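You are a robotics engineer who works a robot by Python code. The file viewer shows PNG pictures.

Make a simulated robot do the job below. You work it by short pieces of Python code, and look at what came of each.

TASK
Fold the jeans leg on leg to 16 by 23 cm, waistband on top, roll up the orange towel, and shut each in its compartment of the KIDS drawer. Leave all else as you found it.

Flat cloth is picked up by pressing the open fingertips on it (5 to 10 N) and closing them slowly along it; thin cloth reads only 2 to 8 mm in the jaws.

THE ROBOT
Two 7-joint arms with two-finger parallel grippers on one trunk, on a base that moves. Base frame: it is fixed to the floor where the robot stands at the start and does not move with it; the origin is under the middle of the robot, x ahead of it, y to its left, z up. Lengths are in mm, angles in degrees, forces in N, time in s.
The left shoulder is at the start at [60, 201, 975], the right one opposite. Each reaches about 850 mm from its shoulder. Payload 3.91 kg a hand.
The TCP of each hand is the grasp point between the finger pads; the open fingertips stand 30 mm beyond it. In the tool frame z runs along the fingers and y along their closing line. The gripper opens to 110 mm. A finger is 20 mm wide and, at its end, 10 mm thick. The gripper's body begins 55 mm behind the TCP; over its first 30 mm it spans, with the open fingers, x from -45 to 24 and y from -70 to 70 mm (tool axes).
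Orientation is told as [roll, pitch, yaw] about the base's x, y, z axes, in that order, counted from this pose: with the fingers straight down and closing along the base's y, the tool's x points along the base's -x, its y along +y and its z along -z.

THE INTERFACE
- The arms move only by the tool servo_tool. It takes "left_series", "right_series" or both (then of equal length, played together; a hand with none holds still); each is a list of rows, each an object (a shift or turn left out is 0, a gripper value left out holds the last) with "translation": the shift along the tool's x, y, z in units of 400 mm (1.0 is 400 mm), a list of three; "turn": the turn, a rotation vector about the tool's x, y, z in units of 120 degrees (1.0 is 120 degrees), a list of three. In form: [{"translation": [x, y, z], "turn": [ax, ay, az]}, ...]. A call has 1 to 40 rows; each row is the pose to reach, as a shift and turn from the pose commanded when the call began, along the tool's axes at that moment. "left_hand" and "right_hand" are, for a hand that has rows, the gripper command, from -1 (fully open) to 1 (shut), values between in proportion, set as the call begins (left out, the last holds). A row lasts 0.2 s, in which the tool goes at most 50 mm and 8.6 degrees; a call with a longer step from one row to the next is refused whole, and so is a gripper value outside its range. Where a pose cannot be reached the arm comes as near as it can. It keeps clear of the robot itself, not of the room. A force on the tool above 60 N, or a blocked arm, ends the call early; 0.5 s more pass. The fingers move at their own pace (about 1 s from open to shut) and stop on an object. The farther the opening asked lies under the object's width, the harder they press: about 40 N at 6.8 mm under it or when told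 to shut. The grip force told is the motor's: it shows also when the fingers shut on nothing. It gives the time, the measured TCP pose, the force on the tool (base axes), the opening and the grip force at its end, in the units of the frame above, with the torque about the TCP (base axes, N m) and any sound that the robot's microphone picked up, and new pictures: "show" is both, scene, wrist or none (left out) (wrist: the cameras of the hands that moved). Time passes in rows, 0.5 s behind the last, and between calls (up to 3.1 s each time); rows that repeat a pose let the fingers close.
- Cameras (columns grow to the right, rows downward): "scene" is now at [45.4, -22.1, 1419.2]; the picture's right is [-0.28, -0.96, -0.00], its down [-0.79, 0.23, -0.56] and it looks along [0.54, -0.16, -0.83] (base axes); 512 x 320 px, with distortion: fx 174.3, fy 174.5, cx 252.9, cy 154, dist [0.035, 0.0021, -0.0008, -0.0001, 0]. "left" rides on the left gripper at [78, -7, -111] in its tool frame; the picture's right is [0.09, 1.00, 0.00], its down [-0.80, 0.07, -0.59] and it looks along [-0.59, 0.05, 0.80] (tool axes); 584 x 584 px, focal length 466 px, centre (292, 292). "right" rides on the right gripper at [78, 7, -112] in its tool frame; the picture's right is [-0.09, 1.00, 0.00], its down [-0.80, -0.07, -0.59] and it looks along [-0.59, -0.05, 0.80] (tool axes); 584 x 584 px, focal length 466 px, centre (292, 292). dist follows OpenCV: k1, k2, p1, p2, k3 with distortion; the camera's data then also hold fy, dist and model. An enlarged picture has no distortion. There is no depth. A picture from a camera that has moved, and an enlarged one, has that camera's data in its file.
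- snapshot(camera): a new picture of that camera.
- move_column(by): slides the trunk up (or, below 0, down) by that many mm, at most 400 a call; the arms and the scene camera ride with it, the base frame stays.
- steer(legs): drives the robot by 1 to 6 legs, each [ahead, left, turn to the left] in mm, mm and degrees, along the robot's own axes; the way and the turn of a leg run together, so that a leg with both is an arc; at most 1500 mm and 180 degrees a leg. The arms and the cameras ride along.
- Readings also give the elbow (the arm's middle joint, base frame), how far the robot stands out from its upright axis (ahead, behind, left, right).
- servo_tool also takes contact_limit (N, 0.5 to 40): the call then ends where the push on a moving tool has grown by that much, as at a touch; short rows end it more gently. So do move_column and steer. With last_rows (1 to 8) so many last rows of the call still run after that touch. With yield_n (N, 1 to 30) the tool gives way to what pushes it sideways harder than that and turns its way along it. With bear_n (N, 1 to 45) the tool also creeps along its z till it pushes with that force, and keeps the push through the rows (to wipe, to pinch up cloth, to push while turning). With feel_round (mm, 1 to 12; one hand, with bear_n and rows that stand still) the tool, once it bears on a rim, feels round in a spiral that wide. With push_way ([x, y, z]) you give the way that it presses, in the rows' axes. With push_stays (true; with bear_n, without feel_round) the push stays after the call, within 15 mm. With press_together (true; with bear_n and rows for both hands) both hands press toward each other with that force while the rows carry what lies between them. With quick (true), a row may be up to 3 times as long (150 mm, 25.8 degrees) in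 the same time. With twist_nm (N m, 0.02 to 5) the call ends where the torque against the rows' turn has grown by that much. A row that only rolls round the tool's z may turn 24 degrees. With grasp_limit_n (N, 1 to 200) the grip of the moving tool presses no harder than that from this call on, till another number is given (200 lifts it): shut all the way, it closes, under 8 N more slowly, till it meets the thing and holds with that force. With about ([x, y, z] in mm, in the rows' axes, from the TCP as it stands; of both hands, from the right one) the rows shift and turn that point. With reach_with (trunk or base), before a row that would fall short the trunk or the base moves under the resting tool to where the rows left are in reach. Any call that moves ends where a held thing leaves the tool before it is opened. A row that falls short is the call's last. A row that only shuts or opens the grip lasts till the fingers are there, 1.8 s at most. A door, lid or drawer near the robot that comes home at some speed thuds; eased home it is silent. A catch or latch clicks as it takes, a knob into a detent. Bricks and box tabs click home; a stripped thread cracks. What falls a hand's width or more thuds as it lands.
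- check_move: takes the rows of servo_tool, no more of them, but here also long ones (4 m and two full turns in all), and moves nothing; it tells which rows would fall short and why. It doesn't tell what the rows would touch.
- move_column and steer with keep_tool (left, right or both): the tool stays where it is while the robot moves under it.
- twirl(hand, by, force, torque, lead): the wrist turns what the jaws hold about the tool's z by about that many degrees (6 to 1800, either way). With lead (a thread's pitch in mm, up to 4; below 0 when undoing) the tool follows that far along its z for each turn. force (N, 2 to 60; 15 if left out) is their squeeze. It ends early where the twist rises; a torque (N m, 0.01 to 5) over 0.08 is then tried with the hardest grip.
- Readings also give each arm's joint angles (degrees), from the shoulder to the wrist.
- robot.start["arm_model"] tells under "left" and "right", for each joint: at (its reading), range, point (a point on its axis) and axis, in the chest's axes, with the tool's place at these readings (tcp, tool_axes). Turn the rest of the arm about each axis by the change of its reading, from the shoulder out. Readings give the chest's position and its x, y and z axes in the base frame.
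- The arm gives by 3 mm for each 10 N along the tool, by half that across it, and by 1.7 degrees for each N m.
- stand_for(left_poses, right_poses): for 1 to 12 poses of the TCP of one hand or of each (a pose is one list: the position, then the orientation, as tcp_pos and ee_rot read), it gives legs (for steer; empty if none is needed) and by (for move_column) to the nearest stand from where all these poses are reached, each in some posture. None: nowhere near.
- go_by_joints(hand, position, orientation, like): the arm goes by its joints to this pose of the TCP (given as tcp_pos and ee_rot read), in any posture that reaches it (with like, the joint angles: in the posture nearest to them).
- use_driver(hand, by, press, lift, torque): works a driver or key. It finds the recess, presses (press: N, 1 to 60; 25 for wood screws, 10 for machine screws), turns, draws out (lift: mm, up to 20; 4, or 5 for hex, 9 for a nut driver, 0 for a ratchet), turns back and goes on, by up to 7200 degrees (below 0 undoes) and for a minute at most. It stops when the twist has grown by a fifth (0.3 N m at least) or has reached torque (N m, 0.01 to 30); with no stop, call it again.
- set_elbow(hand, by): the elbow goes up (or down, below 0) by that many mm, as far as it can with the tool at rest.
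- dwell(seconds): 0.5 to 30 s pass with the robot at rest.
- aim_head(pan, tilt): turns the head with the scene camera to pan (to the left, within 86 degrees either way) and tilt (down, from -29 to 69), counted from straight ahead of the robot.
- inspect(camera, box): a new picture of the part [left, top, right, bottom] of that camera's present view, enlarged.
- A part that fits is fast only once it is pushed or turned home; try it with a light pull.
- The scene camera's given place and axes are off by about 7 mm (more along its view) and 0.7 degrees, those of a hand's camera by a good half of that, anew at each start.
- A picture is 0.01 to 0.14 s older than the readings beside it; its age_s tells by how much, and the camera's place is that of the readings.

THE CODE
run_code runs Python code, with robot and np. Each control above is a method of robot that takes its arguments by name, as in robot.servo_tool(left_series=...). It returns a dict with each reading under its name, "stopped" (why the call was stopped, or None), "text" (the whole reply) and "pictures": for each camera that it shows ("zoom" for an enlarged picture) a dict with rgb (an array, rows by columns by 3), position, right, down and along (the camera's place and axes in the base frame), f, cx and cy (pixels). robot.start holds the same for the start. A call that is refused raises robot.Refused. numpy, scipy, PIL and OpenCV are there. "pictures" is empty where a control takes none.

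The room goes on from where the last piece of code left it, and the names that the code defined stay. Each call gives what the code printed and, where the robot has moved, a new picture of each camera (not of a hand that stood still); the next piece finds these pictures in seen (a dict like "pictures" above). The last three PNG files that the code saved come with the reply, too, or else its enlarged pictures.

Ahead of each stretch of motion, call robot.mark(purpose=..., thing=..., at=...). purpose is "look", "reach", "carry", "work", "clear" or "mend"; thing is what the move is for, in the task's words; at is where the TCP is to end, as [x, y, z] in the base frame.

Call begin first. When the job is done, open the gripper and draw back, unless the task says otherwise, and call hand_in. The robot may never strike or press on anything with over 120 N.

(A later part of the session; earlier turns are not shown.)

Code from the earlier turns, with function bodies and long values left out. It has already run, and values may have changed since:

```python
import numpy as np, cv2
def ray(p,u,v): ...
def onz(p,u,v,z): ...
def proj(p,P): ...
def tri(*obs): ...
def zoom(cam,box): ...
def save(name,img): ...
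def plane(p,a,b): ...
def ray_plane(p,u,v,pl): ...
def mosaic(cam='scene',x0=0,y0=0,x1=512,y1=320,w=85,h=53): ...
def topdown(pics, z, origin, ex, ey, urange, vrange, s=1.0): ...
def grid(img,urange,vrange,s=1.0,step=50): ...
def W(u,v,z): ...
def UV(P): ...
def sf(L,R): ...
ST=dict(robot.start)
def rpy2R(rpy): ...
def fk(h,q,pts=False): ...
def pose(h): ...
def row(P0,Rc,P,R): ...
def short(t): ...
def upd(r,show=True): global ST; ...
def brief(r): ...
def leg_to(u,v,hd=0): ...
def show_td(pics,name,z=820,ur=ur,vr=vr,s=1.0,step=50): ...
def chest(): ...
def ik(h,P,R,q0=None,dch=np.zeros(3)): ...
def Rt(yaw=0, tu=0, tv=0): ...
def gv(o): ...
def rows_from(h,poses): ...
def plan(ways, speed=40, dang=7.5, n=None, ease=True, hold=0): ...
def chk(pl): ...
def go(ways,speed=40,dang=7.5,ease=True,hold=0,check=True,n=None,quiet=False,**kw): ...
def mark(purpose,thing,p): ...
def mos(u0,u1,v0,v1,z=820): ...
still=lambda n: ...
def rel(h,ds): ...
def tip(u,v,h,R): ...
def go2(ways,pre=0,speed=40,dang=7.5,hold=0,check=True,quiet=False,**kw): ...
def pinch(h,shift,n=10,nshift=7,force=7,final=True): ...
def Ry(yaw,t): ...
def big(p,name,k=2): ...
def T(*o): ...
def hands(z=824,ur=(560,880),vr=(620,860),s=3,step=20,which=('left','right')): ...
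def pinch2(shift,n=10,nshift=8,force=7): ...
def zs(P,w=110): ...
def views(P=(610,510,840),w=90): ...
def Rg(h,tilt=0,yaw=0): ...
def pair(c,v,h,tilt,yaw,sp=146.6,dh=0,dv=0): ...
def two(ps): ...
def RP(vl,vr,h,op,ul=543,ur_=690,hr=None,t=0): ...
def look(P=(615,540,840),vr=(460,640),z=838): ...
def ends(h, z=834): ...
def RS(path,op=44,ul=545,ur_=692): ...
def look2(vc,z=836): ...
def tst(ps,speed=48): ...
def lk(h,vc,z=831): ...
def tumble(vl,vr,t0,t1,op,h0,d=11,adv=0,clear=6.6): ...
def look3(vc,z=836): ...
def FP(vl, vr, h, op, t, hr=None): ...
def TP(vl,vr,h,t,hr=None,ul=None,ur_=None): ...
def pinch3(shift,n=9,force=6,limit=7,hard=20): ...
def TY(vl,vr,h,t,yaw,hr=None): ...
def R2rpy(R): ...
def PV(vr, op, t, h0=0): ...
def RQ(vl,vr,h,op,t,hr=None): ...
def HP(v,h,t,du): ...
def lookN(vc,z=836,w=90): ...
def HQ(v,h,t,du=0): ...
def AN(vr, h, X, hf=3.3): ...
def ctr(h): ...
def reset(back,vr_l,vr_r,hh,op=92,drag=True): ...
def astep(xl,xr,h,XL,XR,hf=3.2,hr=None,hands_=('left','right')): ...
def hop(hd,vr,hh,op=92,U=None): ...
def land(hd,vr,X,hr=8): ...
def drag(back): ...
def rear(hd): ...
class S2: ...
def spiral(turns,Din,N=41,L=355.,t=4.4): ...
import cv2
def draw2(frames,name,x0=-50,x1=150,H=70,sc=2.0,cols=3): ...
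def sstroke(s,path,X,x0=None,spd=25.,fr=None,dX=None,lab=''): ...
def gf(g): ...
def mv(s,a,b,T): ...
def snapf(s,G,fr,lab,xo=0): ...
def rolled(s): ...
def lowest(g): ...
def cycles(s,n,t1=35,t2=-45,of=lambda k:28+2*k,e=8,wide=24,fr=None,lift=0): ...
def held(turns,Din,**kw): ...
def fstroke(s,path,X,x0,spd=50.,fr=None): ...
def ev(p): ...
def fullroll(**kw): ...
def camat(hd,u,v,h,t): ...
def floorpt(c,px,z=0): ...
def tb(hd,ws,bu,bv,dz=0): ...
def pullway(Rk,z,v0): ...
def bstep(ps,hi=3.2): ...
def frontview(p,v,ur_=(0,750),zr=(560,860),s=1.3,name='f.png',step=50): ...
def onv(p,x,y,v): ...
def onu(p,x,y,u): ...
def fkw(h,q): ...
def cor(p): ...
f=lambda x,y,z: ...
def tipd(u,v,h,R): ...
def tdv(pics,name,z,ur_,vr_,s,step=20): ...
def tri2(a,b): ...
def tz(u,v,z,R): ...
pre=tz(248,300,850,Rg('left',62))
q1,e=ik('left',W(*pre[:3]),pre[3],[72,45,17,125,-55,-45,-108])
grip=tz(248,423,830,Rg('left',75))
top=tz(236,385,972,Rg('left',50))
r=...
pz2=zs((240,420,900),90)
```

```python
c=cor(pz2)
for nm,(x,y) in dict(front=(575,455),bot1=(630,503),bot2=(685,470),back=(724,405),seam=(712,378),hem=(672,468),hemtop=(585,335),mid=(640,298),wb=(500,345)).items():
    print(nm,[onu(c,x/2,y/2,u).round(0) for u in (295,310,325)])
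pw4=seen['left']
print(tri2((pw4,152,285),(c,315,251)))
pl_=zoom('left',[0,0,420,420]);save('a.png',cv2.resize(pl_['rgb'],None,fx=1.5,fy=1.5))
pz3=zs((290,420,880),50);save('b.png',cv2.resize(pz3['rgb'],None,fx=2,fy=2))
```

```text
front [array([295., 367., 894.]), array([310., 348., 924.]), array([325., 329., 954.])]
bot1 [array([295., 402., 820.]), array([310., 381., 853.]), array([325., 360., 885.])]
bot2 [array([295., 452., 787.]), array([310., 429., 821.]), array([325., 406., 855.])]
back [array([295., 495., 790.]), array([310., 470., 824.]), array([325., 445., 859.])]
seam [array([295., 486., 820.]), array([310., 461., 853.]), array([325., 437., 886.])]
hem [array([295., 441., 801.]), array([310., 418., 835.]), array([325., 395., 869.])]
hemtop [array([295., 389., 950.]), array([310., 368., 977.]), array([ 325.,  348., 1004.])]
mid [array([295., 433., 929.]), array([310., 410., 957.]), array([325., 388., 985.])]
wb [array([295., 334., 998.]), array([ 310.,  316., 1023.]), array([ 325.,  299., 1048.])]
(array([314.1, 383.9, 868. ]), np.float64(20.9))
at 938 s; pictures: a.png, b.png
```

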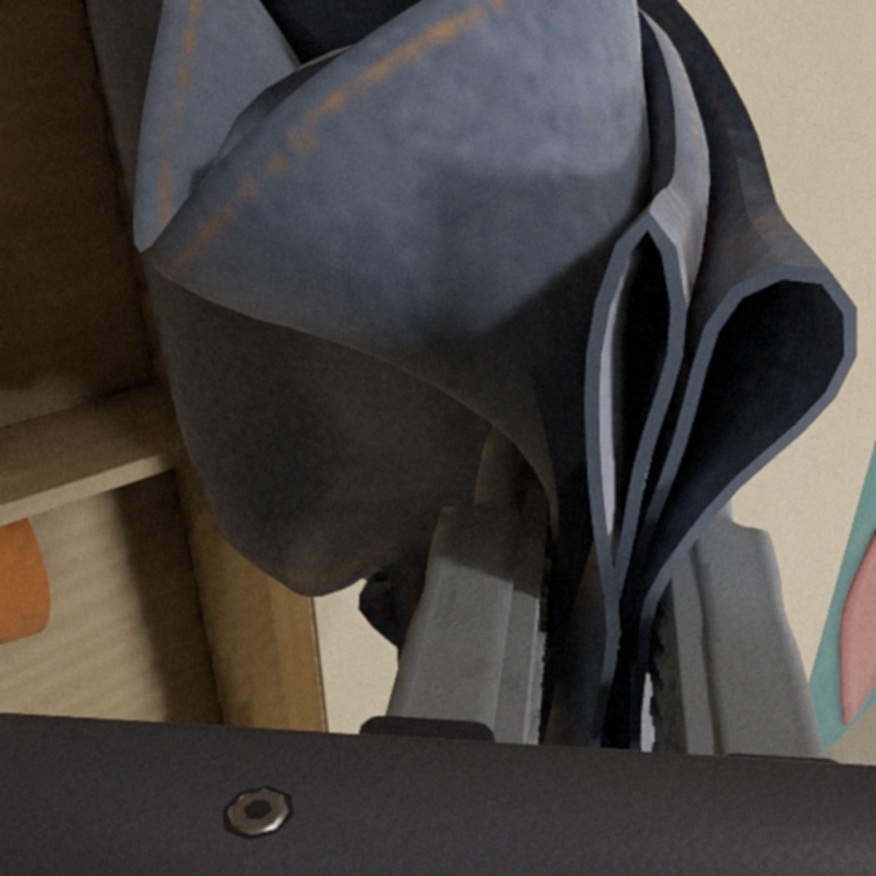

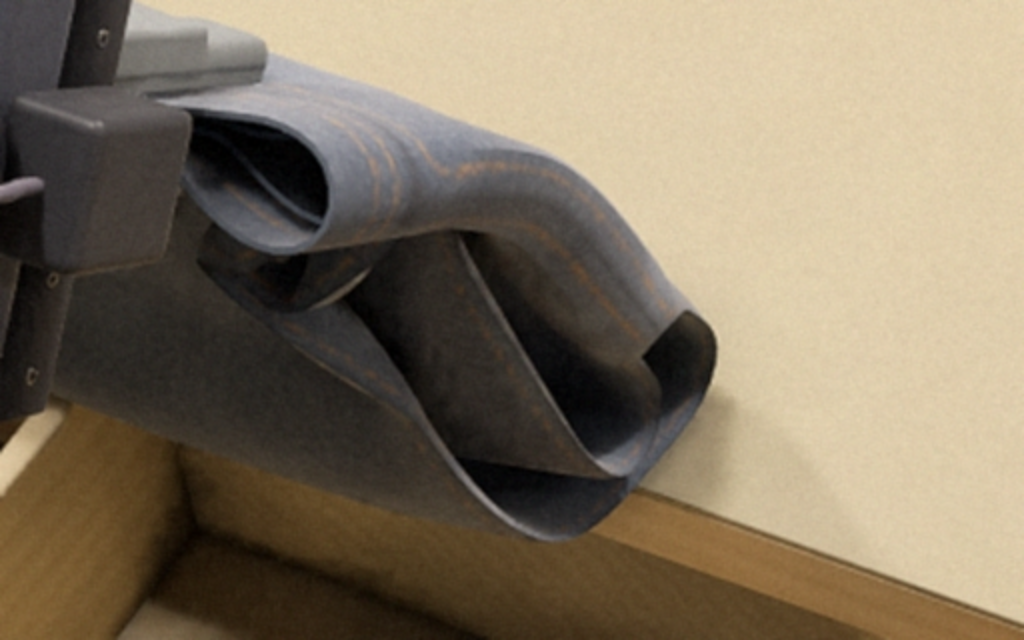

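```python
land=tz(232,380,788,Rg('left',44))
mark('carry','jeans',tz(232,260,684,Rg('left',30)))
r=go({'left':[tz(234,352,968,Rg('left',49)),tz(233,342,925,Rg('left',48)),tz(232,348,860,Rg('left',47)),tz(232,368,812,Rg('left',45)),land]},speed=20,dang=4,show='wrist')
pz2=zs((240,380,740),90);save('b.png',cv2.resize(pz2['rgb'],None,fx=2,fy=2))
```

```text
rows 13 every row is in reach
t=940.7 stopped=None
 L uvz=[231.9 359.2 809.8] rpy=[ 44.2   0.2 -89.9] F=[ 0.1 -0.3 -1.9] M=[0.04, -0.11, 0.0] open=13.9 grip=36.2 q=[  55   49   13  107  -34  -22 -112]
 R uvz=[739.4 249.6 961. ] rpy=[-0.3 -9.3 59.8] F=[ 0.1 -1.1  0.7] M=[0.03, -0.14, -0.02] open=89.9 grip=0.1 q=[  0  31  26 124 -46  37   1]
 base uv=[ 667.  -116.7] hd=-0.1 chest z=1105
at 941 s; pictures: scene, left, b.png
```

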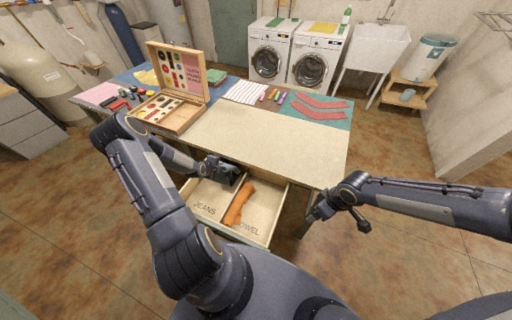

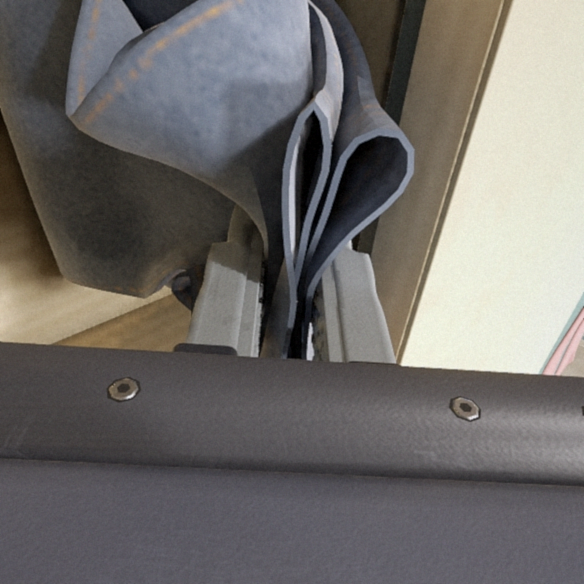

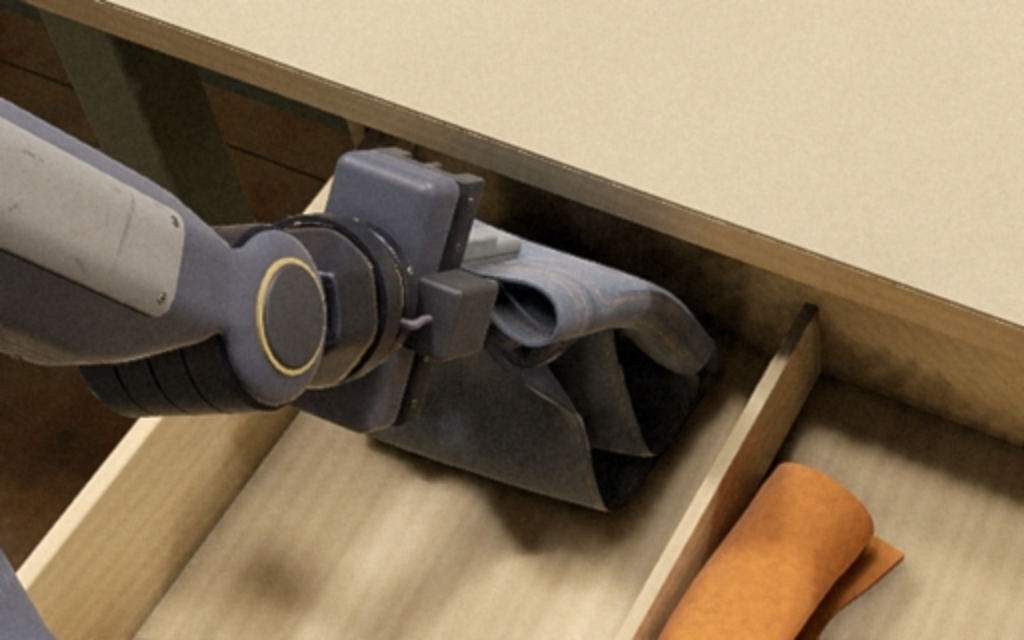

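```python
c=cor(pz2)
for nm,(x,y) in dict(frontR=(607,511),frontL=(368,436),hem=(655,455),back=(715,350),floorR=(640,575)).items():
    print(nm,[UV(onz(c,x/2,y/2,z)).round(0) for z in (652,665,680)])
P,R=pose('left')
im=cv2.resize(pz2['rgb'],None,fx=2,fy=2).copy()
for zb,col in ((-55,(255,0,0)),(-85,(0,255,0)),(-105,(0,255,255))):
    pts=[proj(c,P+R@np.array([x,y,zb]))*2 for x,y in ((-24,-70),(24,-70),(24,70),(-24,70))]
    cv2.polylines(im,[np.int32(pts)],True,col,1)
save('b.png',im)
```

```text
frontR [array([296., 345., 652.]), array([301., 339., 665.]), array([306., 332., 680.])]
frontL [array([158., 333., 652.]), array([165., 327., 665.]), array([173., 320., 680.])]
hem [array([303., 385., 652.]), array([308., 378., 665.]), array([313., 371., 680.])]
back [array([301., 457., 652.]), array([306., 449., 665.]), array([312., 441., 680.])]
floorR [array([329., 320., 652.]), array([333., 314., 665.]), array([338., 308., 680.])]
at 941 s; pictures: b.png
```

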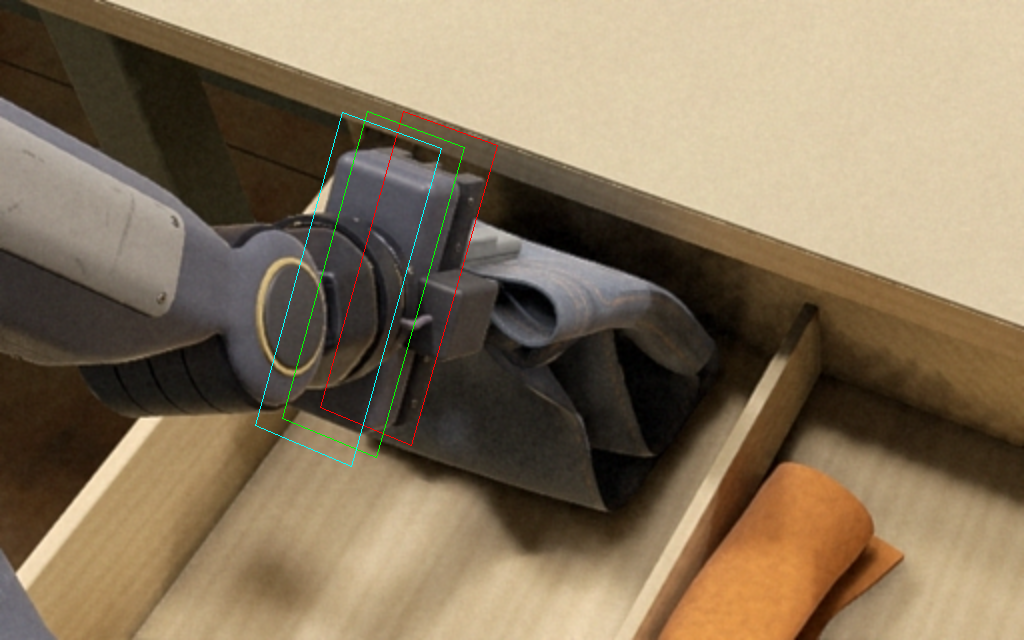

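```python
e1=tz(233,240,712,Rg('left',36))
mark('carry','jeans',e1)
r=go({'left':[tz(232,338,779,Rg('left',44)),tz(233,292,761,Rg('left',42)),tz(233,258,735,Rg('left',38)),e1]},speed=16,dang=4,contact_limit=7,show='wrist')
pz2=zs((240,290,700),100);save('b.png',cv2.resize(pz2['rgb'],None,fx=2,fy=2))
```

```text
rows 12 every row is in reach
t=948.0 stopped=None
 L uvz=[232.7 222.1 736.4] rpy=[ 35.9  -0.3 -90.2] F=[-0.4  0.4 -1.6] M=[0.03, -0.16, -0.03] open=13.9 grip=36.1 q=[  67   54    6  116  -43  -30 -117]
 R uvz=[739.3 249.7 960.9] rpy=[-0.3 -9.3 59.8] F=[ 0.1 -0.6  0.5] M=[0.03, -0.07, 0.0] open=89.9 grip=0.0 q=[  0  31  26 124 -46  37   1]
 base uv=[ 667.  -116.7] hd=-0.1 chest z=1105
at 950 s; pictures: scene, left, b.png
```

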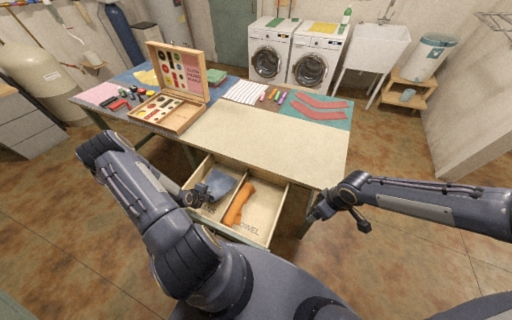

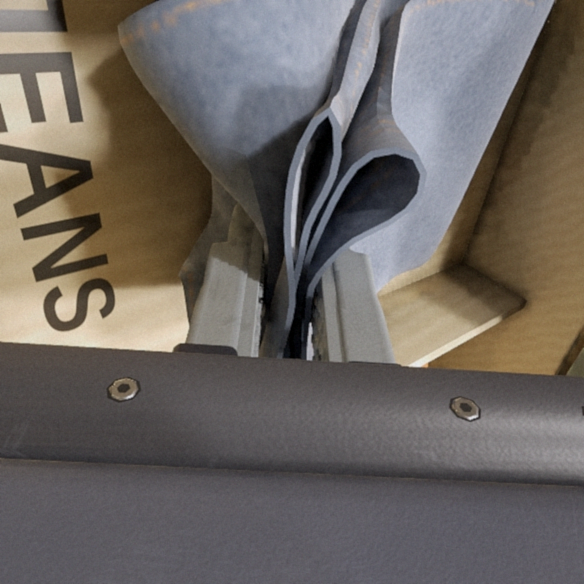

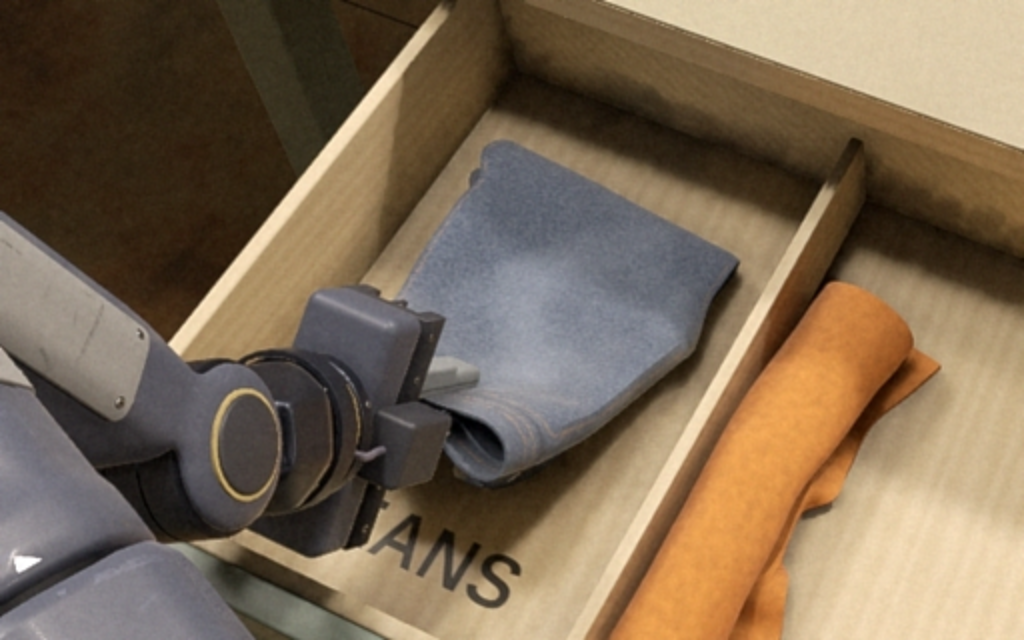

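```python
c=cor(pz2)
tdv([c],'c.png',680,(90,400),(90,480),2.4,20)
for nm,(x,y) in dict(L=(500,142),R=(738,262),front=(300,603)).items():
    print(nm,[UV(onz(c,x/2,y/2,z)).round(0) for z in (665,680,695,760)])
q=np.array(ST['left_joint angles'])
for n,w in [('a',tz(233,228,697,Rg('left',26))),('b',tz(233,200,697,Rg('left',12))),('c',tz(233,198,760,Rg('left',12))),('d',tz(250,190,820,Rg('left',25)))]:
    q,e=ik('left',W(*w[:3]),w[3],q);print(n,np.round(w[:3]),q.round(0),round(e,1))
```

```text
L [array([144., 407., 665.]), array([152., 399., 680.]), array([160., 391., 695.]), array([196., 356., 760.])]
R [array([315., 391., 665.]), array([321., 383., 680.]), array([326., 375., 695.]), array([349., 342., 760.])]
front [array([206., 122., 665.]), array([213., 119., 680.]), array([220., 116., 695.]), array([251., 102., 760.])]
a [233. 215. 724.] [  57.   54.   -0.  114.  -33.  -22. -117.] 0.0
b [233. 194. 726.] [  46.   51.   -9.  113.  -27.   -9. -115.] 0.0
c [233. 192. 789.] [  46.   39.   -6.  119.  -27.   -2. -115.] 0.0
d [250. 177. 847.] [  63.   28.    7.  131.  -40.  -12. -111.] 0.0
at 950 s; pictures: c.png
```

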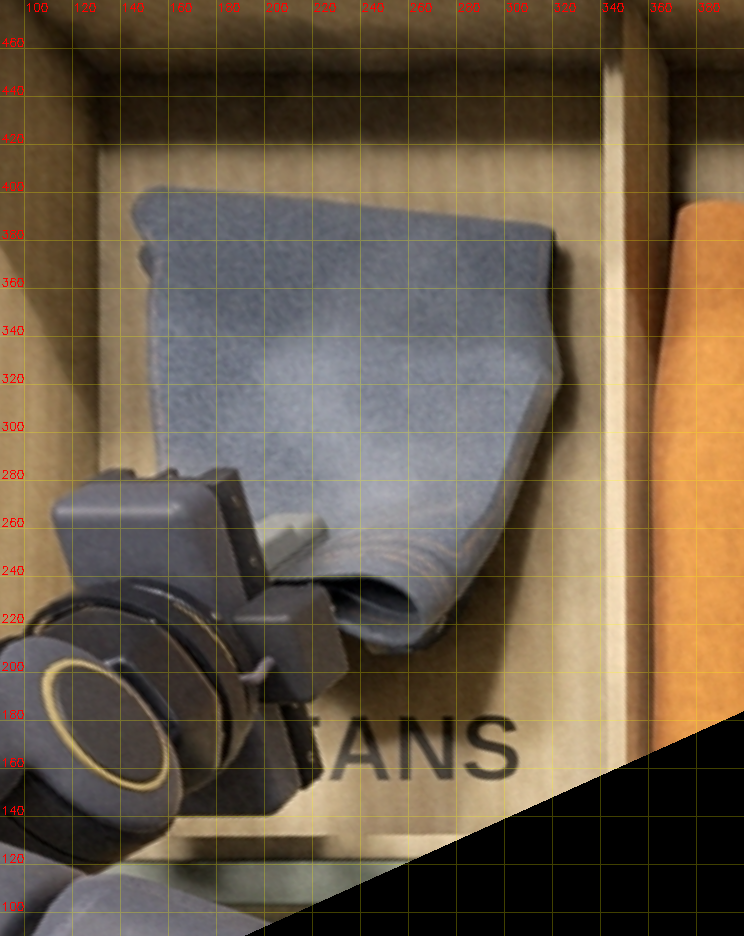

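```python
e2=tz(233,235,694,Rg('left',31))
r=go({'left':[e2]},speed=12,contact_limit=7)
if r['stopped'] is None:
    out=tz(233,196,790,Rg('left',16))
    mark('clear','jeans',out)
    pl=plan({'left':[tz(233,222,696,Rg('left',24)),tz(233,198,701,Rg('left',13))]},speed=9,dang=3.5)
    pl['left_series']=still(1)+pl['left_series']
    if chk(pl):
        r=upd(robot.servo_tool(**pl,left_hand=gv(80),contact_limit=8,show='wrist'))
    pz2=zs((240,290,700),100);save('b.png',cv2.resize(pz2['rgb'],None,fx=2,fy=2))
```

```text
rows 3 every row is in reach
t=951.1 stopped=None
 L uvz=[233.2 219.9 720.7] rpy=[ 30.8   0.2 -89.9] F=[ 0.   0.  -0.8] M=[0.06, -0.17, 0.0] open=13.9 grip=36.0 q=[  62   56    2  114  -36  -27 -118]
 R uvz=[739.4 249.7 960.8] rpy=[-0.3 -9.3 59.8] F=[ 0.2 -0.5  0.5] M=[0.02, -0.06, 0.0] open=89.9 grip=0.1 q=[  0  31  26 124 -46  37   1]
 base uv=[ 667.  -116.7] hd=-0.1 chest z=1105
rows 8 every row is in reach
t=954.6 stopped=None
 L uvz=[232.9 190.5 729.9] rpy=[ 13.2   0.  -90. ] F=[-0.3  0.  -0.2] M=[-0.01, 0.0, 0.01] open=79.5 grip=0.1 q=[  48   50   -8  115  -26  -10 -117]
 R uvz=[739.5 249.7 960.8] rpy=[-0.3 -9.3 59.8] F=[ 0.3 -0.5  0.4] M=[0.03, -0.06, 0.0] open=89.9 grip=0.1 q=[  0  31  26 124 -46  37   1]
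 base uv=[ 667.  -116.7] hd=-0.1 chest z=1105
at 955 s; pictures: scene, left, b.png
```

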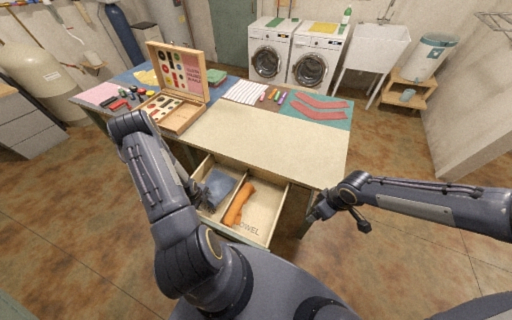

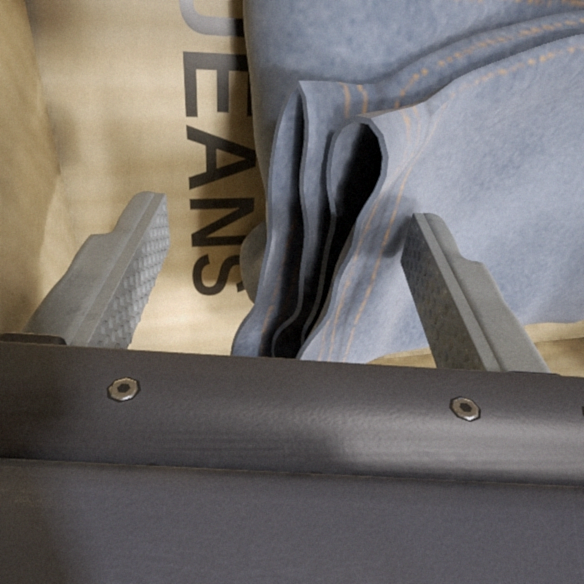

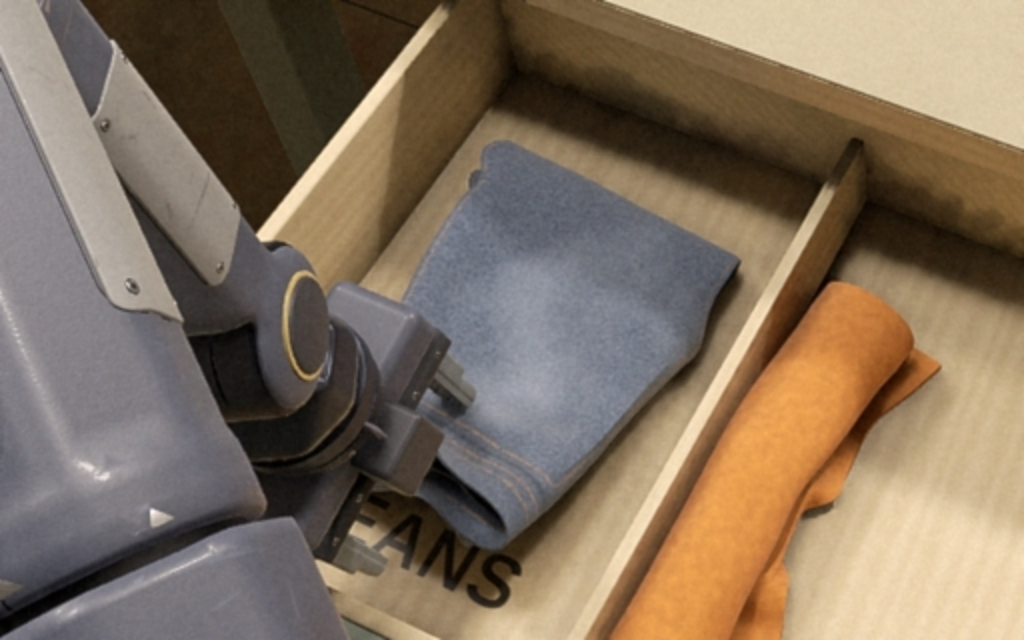

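```python
out=tz(236,200,800,Rg('left',22))
mark('clear','jeans',out)
r=go({'left':[tz(233,199,740,Rg('left',15)),out]},speed=28,show='wrist')
pw5=r['pictures']['left']
pz2=zs((240,290,700),100);save('b.png',cv2.resize(pz2['rgb'],None,fx=2,fy=2))
tdv([cor(pz2)],'c.png',680,(90,400),(90,480),2.4,20)
tdv([pw5],'a.png',680,(90,400),(90,480),2.4,20)
```

```text
rows 5 every row is in reach
t=956.1 stopped=None
 L uvz=[236.2 189.2 828.2] rpy=[ 21.8   0.1 -89.9] F=[ 0.   0.  -0.2] M=[0.02, 0.0, 0.0] open=79.5 grip=0.1 q=[  60   32    6  126  -35   -8 -114]
 R uvz=[739.5 249.9 960.8] rpy=[-0.3 -9.3 59.8] F=[ 0.3 -0.5  0.3] M=[0.05, -0.06, 0.0] open=89.9 grip=0.1 q=[  0  31  26 124 -46  37   1]
 base uv=[ 667.  -116.7] hd=-0.1 chest z=1105
at 956 s; pictures: scene, left, b.png, c.png, a.png
```

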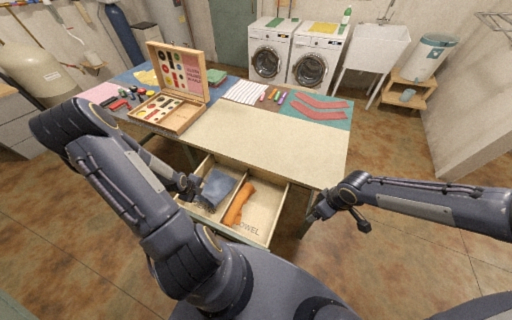

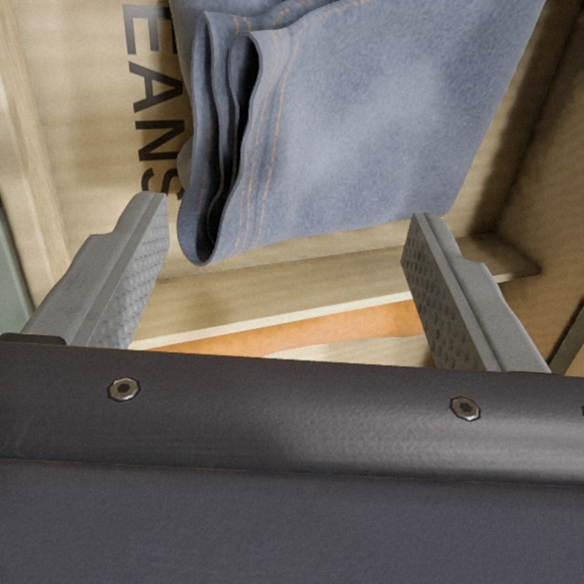

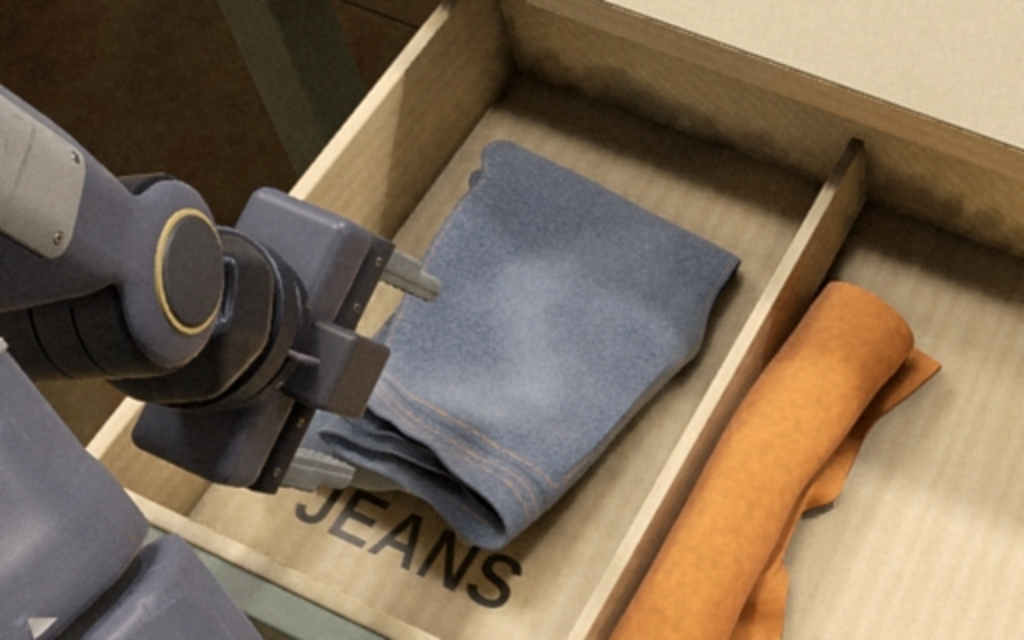

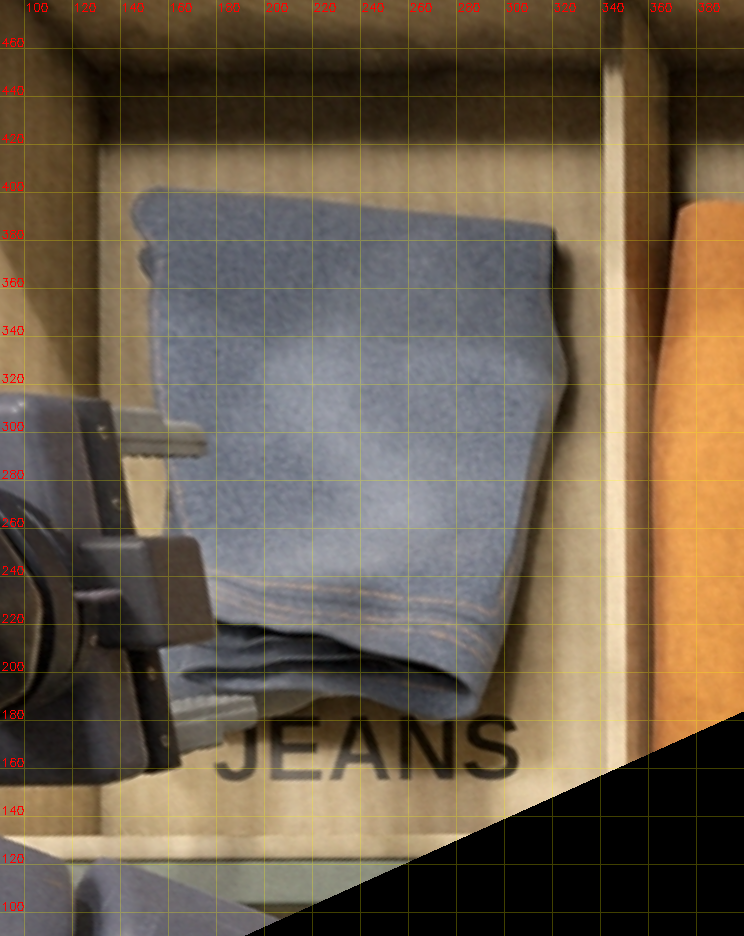

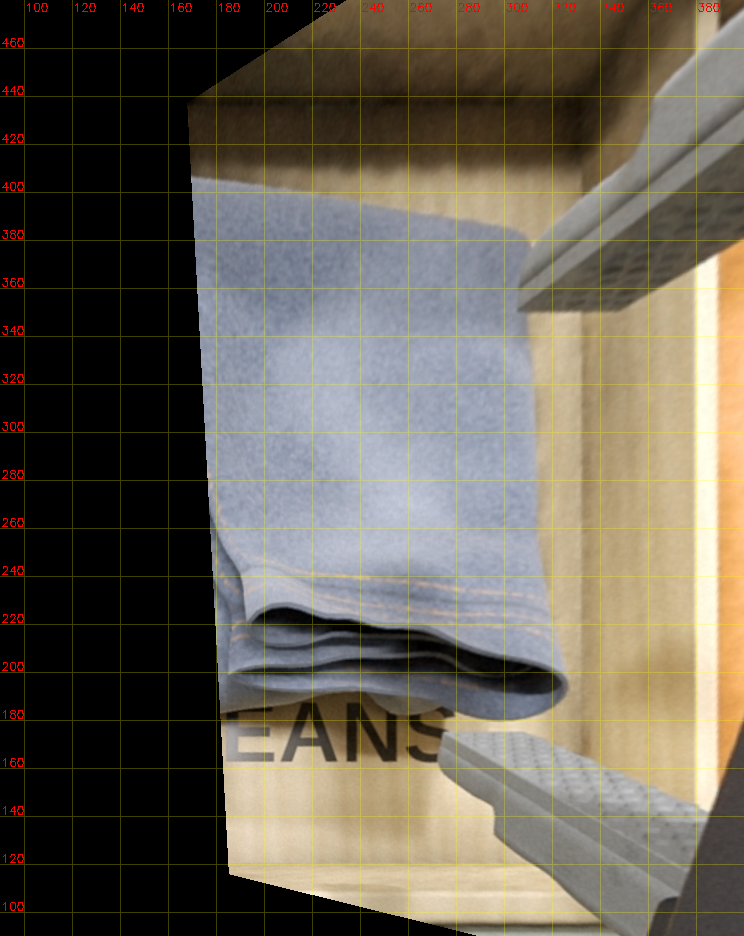

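```python
pa=zoom('left',[130,0,420,290]);save('a.png',cv2.resize(pa['rgb'],None,fx=1.6,fy=1.6))
pb=zs((235,215,685),50);save('b.png',cv2.resize(pb['rgb'],None,fx=2,fy=2))
c=cor(pz2)
print('wb right',tri2((pw5,203,262),(c,502/2,535/2)))
print('stitch right',tri2((pw5,260,236),(c,552/2,484/2)))
print('foldL right',tri2((pw5,455,203),(c,738/2,262/2)))
print('wb left lower',tri2((pw5,205,12),(c,320/2,432/2)))
```

```text
wb right (array([299.4, 183.8, 715.2]), np.float64(7.6))
stitch right (array([299.7, 223.4, 695.3]), np.float64(7.5))
foldL right (array([311.2, 397.3, 662.9]), np.float64(10.7))
wb left lower (array([182. , 191.5, 709.5]), np.float64(2.5))
at 956 s; pictures: a.png, b.png
```

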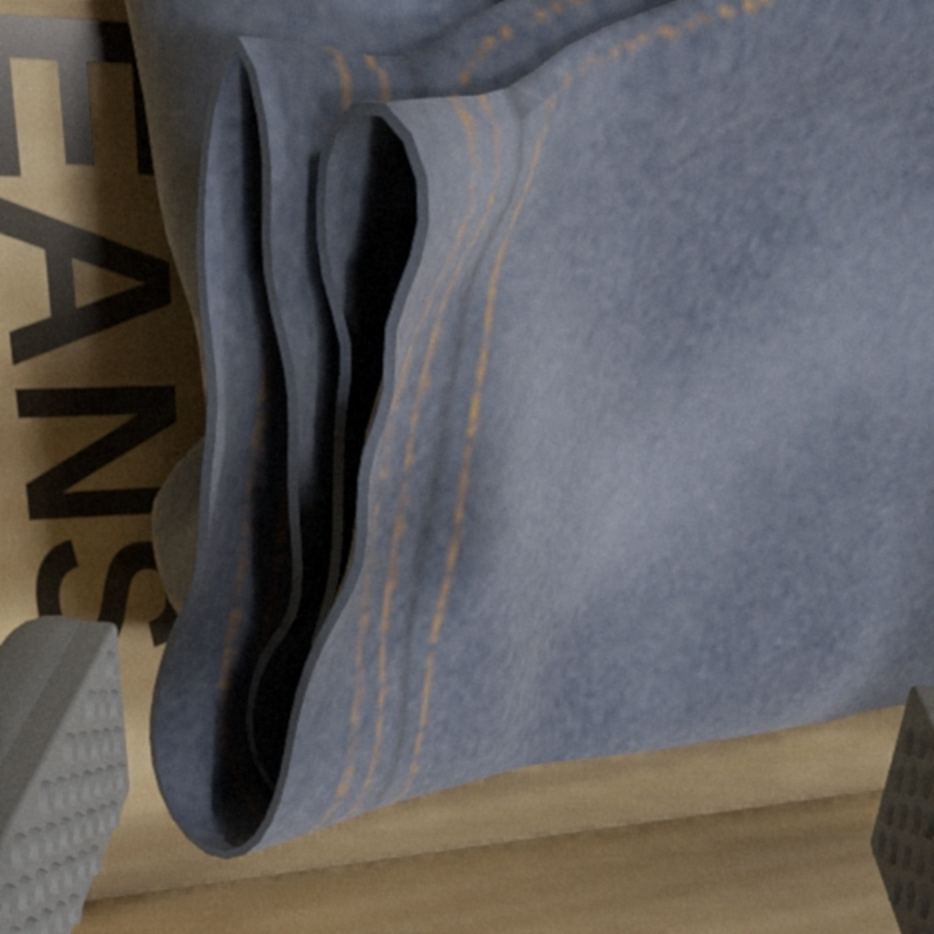

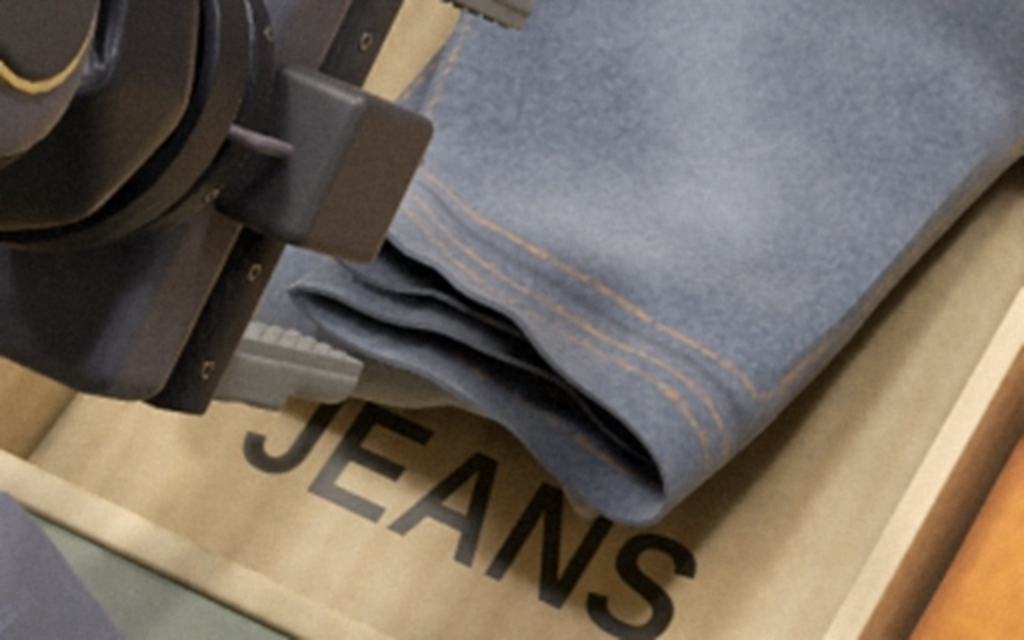

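```python
pr_=robot.snapshot(camera='right')['pictures']['right']
print(UV(pr_['position']),proj(pr_,W(290,200,680)),proj(pr_,W(310,390,680)))
save('a.png',pr_['rgb'])
```

```text
[ 818.8  195.1 1057.8] [532.1 316.4] [386.7 362.1]
at 956 s; pictures: a.png
```

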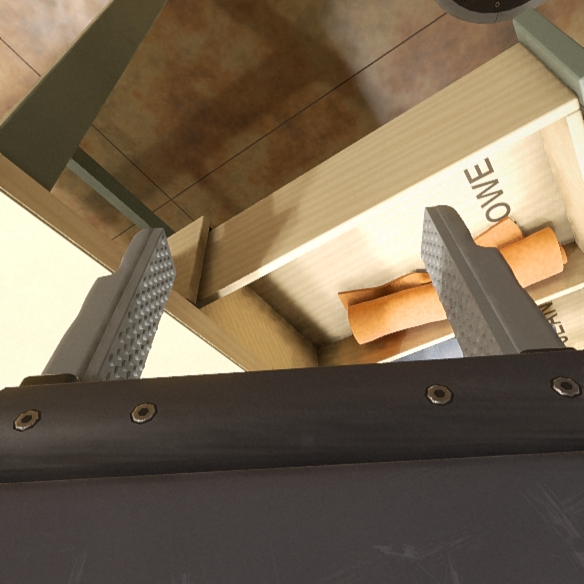

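```python
lk=tz(245,135,802,Rt(0,10))
q=np.array(ST['left_joint angles'])
q,e=ik('left',W(*lk[:3]),lk[3],q+np.array([0,0,0,0,0,0,90]));print(q.round(0),e)
mark('look','jeans',lk)
r=go({'left':[lk]},speed=28,dang=8.4,show='wrist')
pw6=r['pictures']['left']
pz2=zs((240,290,700),100);save('b.png',cv2.resize(pz2['rgb'],None,fx=2,fy=2))
cc=proj(pw6,W(235,195,685));print(cc)
pa=zoom('left',[cc[0]-170,max(0,cc[1]-170),cc[0]+170,max(0,cc[1]-170)+340]);save('a.png',cv2.resize(pa['rgb'][::-1,::-1],None,fx=1.6,fy=1.6))
```

```text
[ 52.  28.  -6. 130. -34.  -1. -24.] 0.002222845761749388
rows 12 every row is in reach
t=958.9 stopped=None
 L uvz=[244.7 129.8 830.8] rpy=[ -0.1 -10.1  -0.2] F=[-0.2 -0.3 -0.2] M=[-0.01, -0.03, 0.0] open=79.5 grip=0.0 q=[ 54  28  -4 130  10   0 -70]
 R uvz=[739.5 249.8 960.8] rpy=[-0.3 -9.3 59.8] F=[ 0.2 -0.7  0.4] M=[0.04, -0.08, -0.01] open=89.9 grip=0.1 q=[  0  31  26 124 -46  37   1]
 base uv=[ 667.  -116.7] hd=-0.1 chest z=1105
[302.6 188. ]
at 959 s; pictures: scene, left, b.png, a.png
```

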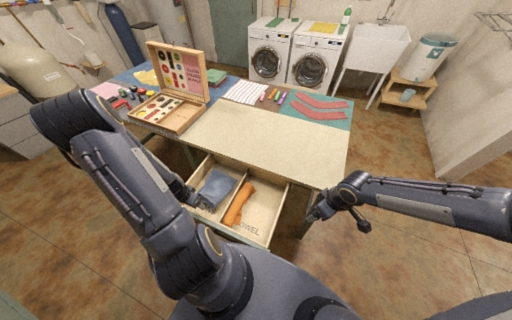

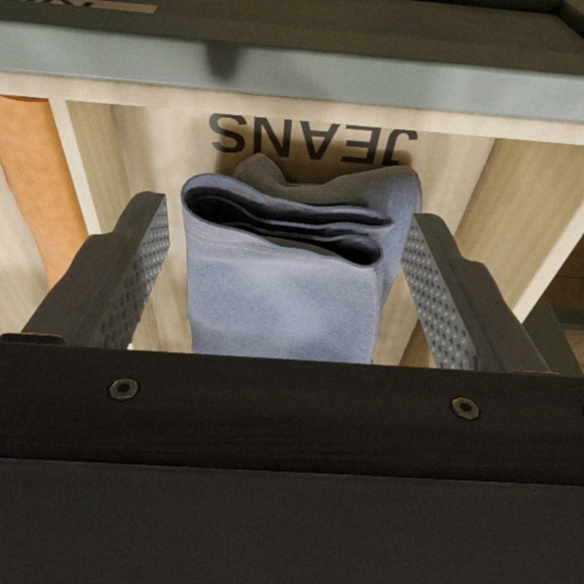

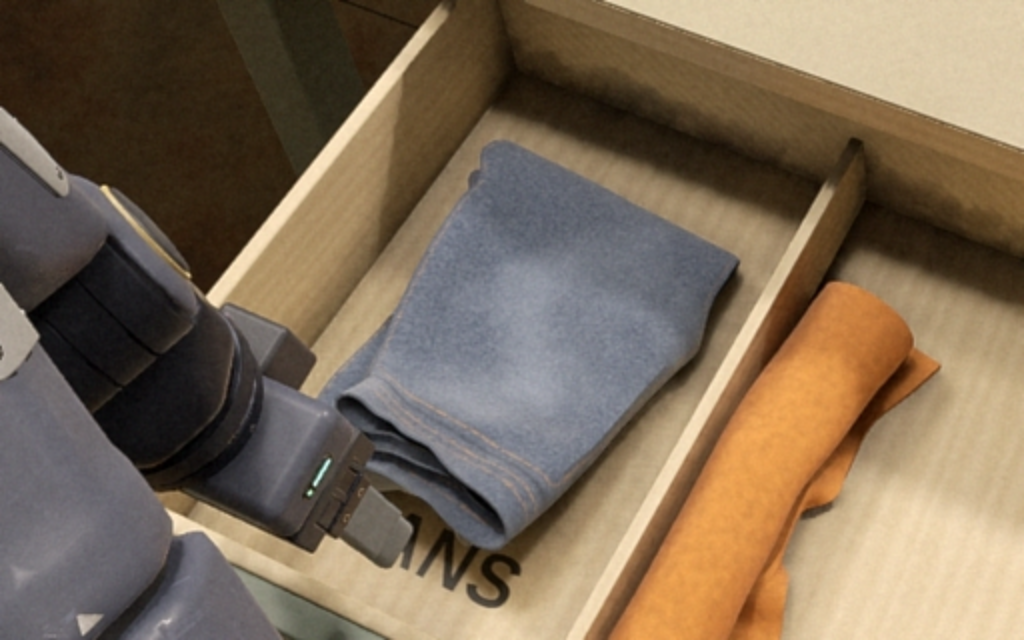

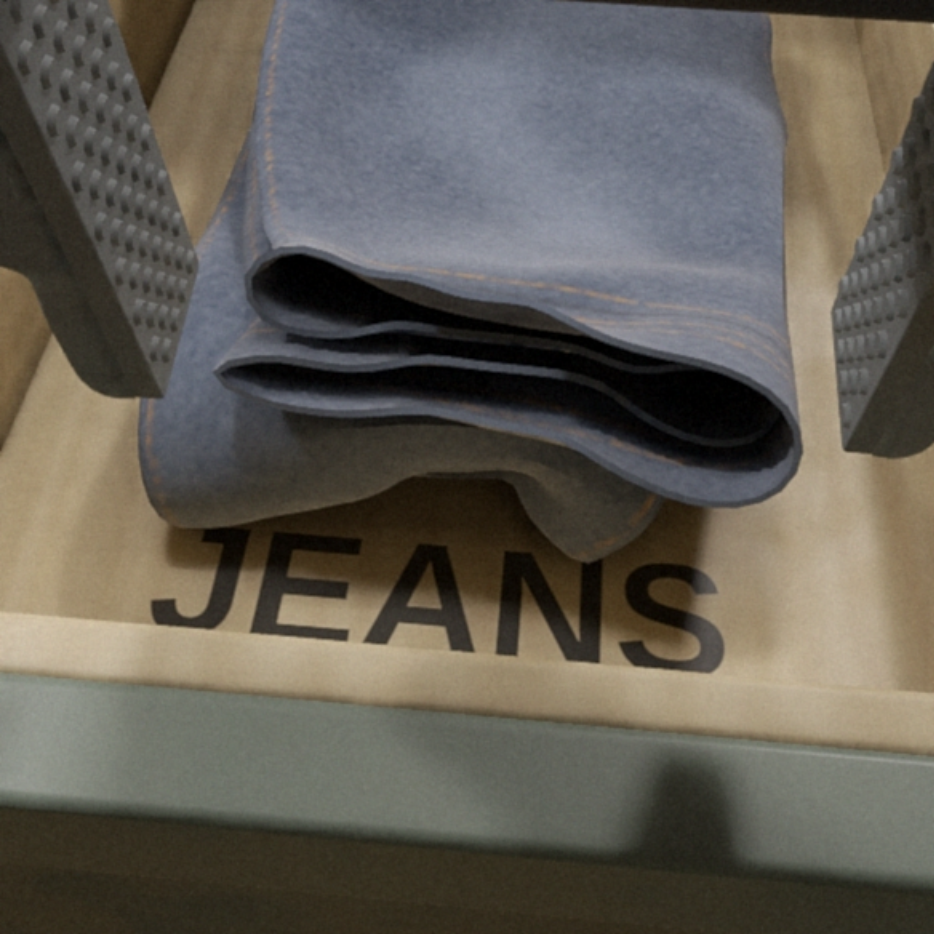

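```python
n=pa['rgb'].shape[0]
f=lambda x,y:(n-1-x/1.6,n-1-y/1.6)
for nm,(x,y) in dict(corner=(583,560),cornerR=(655,500),archR=(510,478),archL=(415,478),leftbot=(180,527),leftedge=(140,440),wbL=(215,372),wbR=(800,450),wbtop=(280,250)).items():
    print(nm,[UV(onz(pa,*f(x,y),z)).round(0) for z in (653,670,690,710)])
print('wbL',tri2((pa,*f(215,372)),(pw5,205,12)))
print('wbtop',tri2((pa,*f(272,248)),(pw5,259,31)))
print('corner',tri2((pa,*f(583,560)),(pw5,178,160)))
pb=zoom('left',[205,130,330,255]);save('a.png',cv2.resize(np.clip(pb['rgb'][::-1,::-1]*1.7,0,255).astype(np.uint8),None,fx=1.6,fy=1.6))
```

```text
corner [array([263., 193., 653.]), array([262., 183., 670.]), array([262., 171., 690.]), array([261., 160., 710.])]
cornerR [array([280., 211., 653.]), array([279., 200., 670.]), array([276., 187., 690.]), array([274., 174., 710.])]
archR [array([244., 214., 653.]), array([245., 203., 670.]), array([245., 189., 690.]), array([246., 176., 710.])]
archL [array([221., 212., 653.]), array([223., 201., 670.]), array([225., 188., 690.]), array([227., 175., 710.])]
leftbot [array([166., 193., 653.]), array([172., 183., 670.]), array([178., 171., 690.]), array([184., 160., 710.])]
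leftedge [array([150., 216., 653.]), array([156., 205., 670.]), array([163., 192., 690.]), array([171., 178., 710.])]
wbL [array([163., 239., 653.]), array([169., 227., 670.]), array([175., 212., 690.]), array([182., 197., 710.])]
wbR [array([317., 229., 653.]), array([313., 217., 670.]), array([308., 203., 690.]), array([304., 188., 710.])]
wbtop [array([172., 285., 653.]), array([177., 269., 670.]), array([182., 251., 690.]), array([188., 233., 710.])]
wbL (array([182.4, 192.3, 714.5]), np.float64(2.0))
wbtop (array([188.9, 212.8, 728.4]), np.float64(8.1))
corner (array([262.5, 186.2, 664. ]), np.float64(0.8))
at 959 s; pictures: a.png
```

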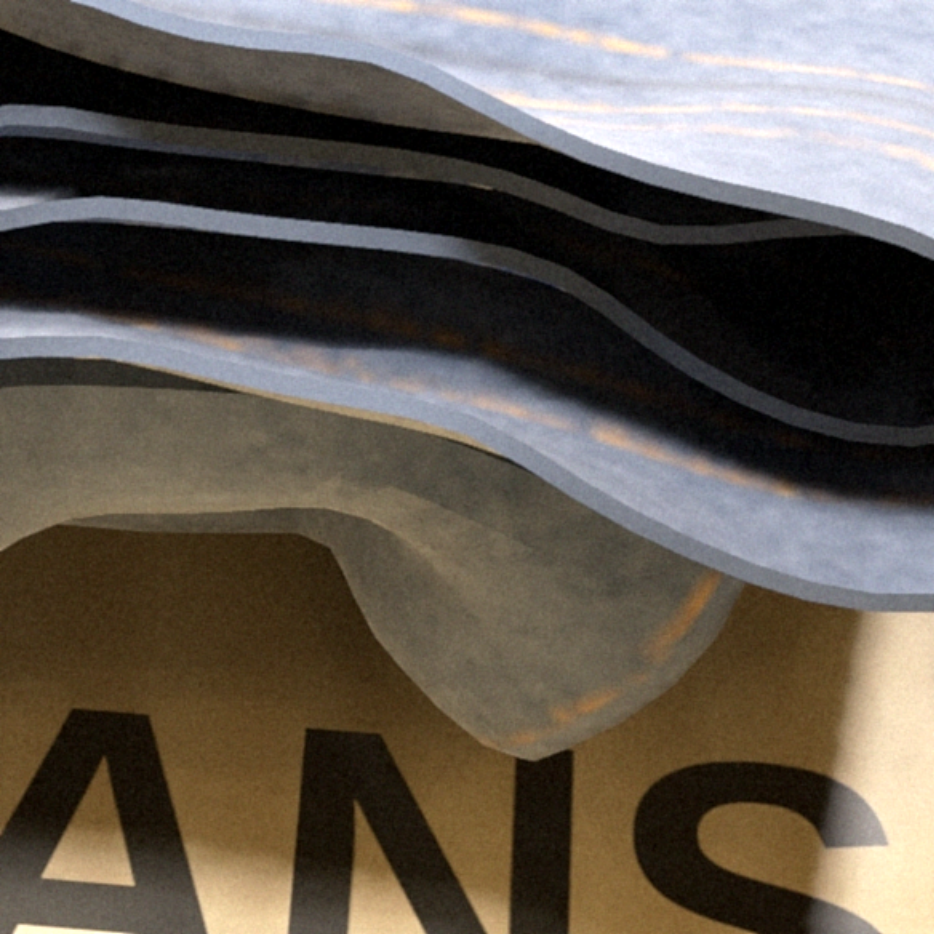

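```python
pp=tz(232,232,674,Rt(0,6))
mark('mend','jeans',pp)
r=go({'left':[tz(238,195,785,Rt(0,8)),tz(232,232,735,Rt(0,6))]},speed=30,left_hand=gv(14))
r=go({'left':[pp]},speed=12,contact_limit=6,show='wrist')
pw7=r['pictures']['left']
pz2=zs((240,270,700),90);save('b.png',cv2.resize(pz2['rgb'],None,fx=2,fy=2))
```

```text
rows 6 every row is in reach
t=960.6 stopped=None
 L uvz=[231.8 228.5 764.9] rpy=[-0.1 -6.1  0.2] F=[-0.2 -0.2 -0.2] M=[0.02, -0.01, 0.02] open=14.5 grip=0.1 q=[ 31  47 -18 110  24   7 -66]
 R uvz=[739.6 249.5 960.9] rpy=[-0.3 -9.4 59.8] F=[ 0.3 -0.7  0.3] M=[0.06, -0.07, -0.01] open=89.9 grip=0.0 q=[  0  31  25 124 -46  37   1]
 base uv=[ 667.  -116.7] hd=-0.1 chest z=1105
rows 7 every row is in reach
t=963.8 stopped=stopped in row 7 (left hand): the force on the tool changed by as much as was asked; the commanded pose now lies on the row's line, as far along as the tool got
 L uvz=[232.5 229.5 708. ] rpy=[-0.1 -6.1  0.1] F=[ 0.3 -0.5  4.5] M=[0.03, 0.0, 0.01] open=14.5 grip=0.1 q=[ 37  56 -13 104  23   2 -66]
 R uvz=[739.7 249.7 960.7] rpy=[-0.3 -9.4 59.8] F=[ 0.4 -0.7  0.2] M=[0.07, -0.07, -0.01] open=89.9 grip=0.0 q=[  0  31  25 124 -46  37   1]
 base uv=[ 667.  -116.7] hd=-0.1 chest z=1105
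 >> stopped in row 7 (left hand): the force on the tool changed by as much as was asked; the commanded pose now lies on the row's line, as far along as the tool got
at 965 s; pictures: scene, left, b.png
```

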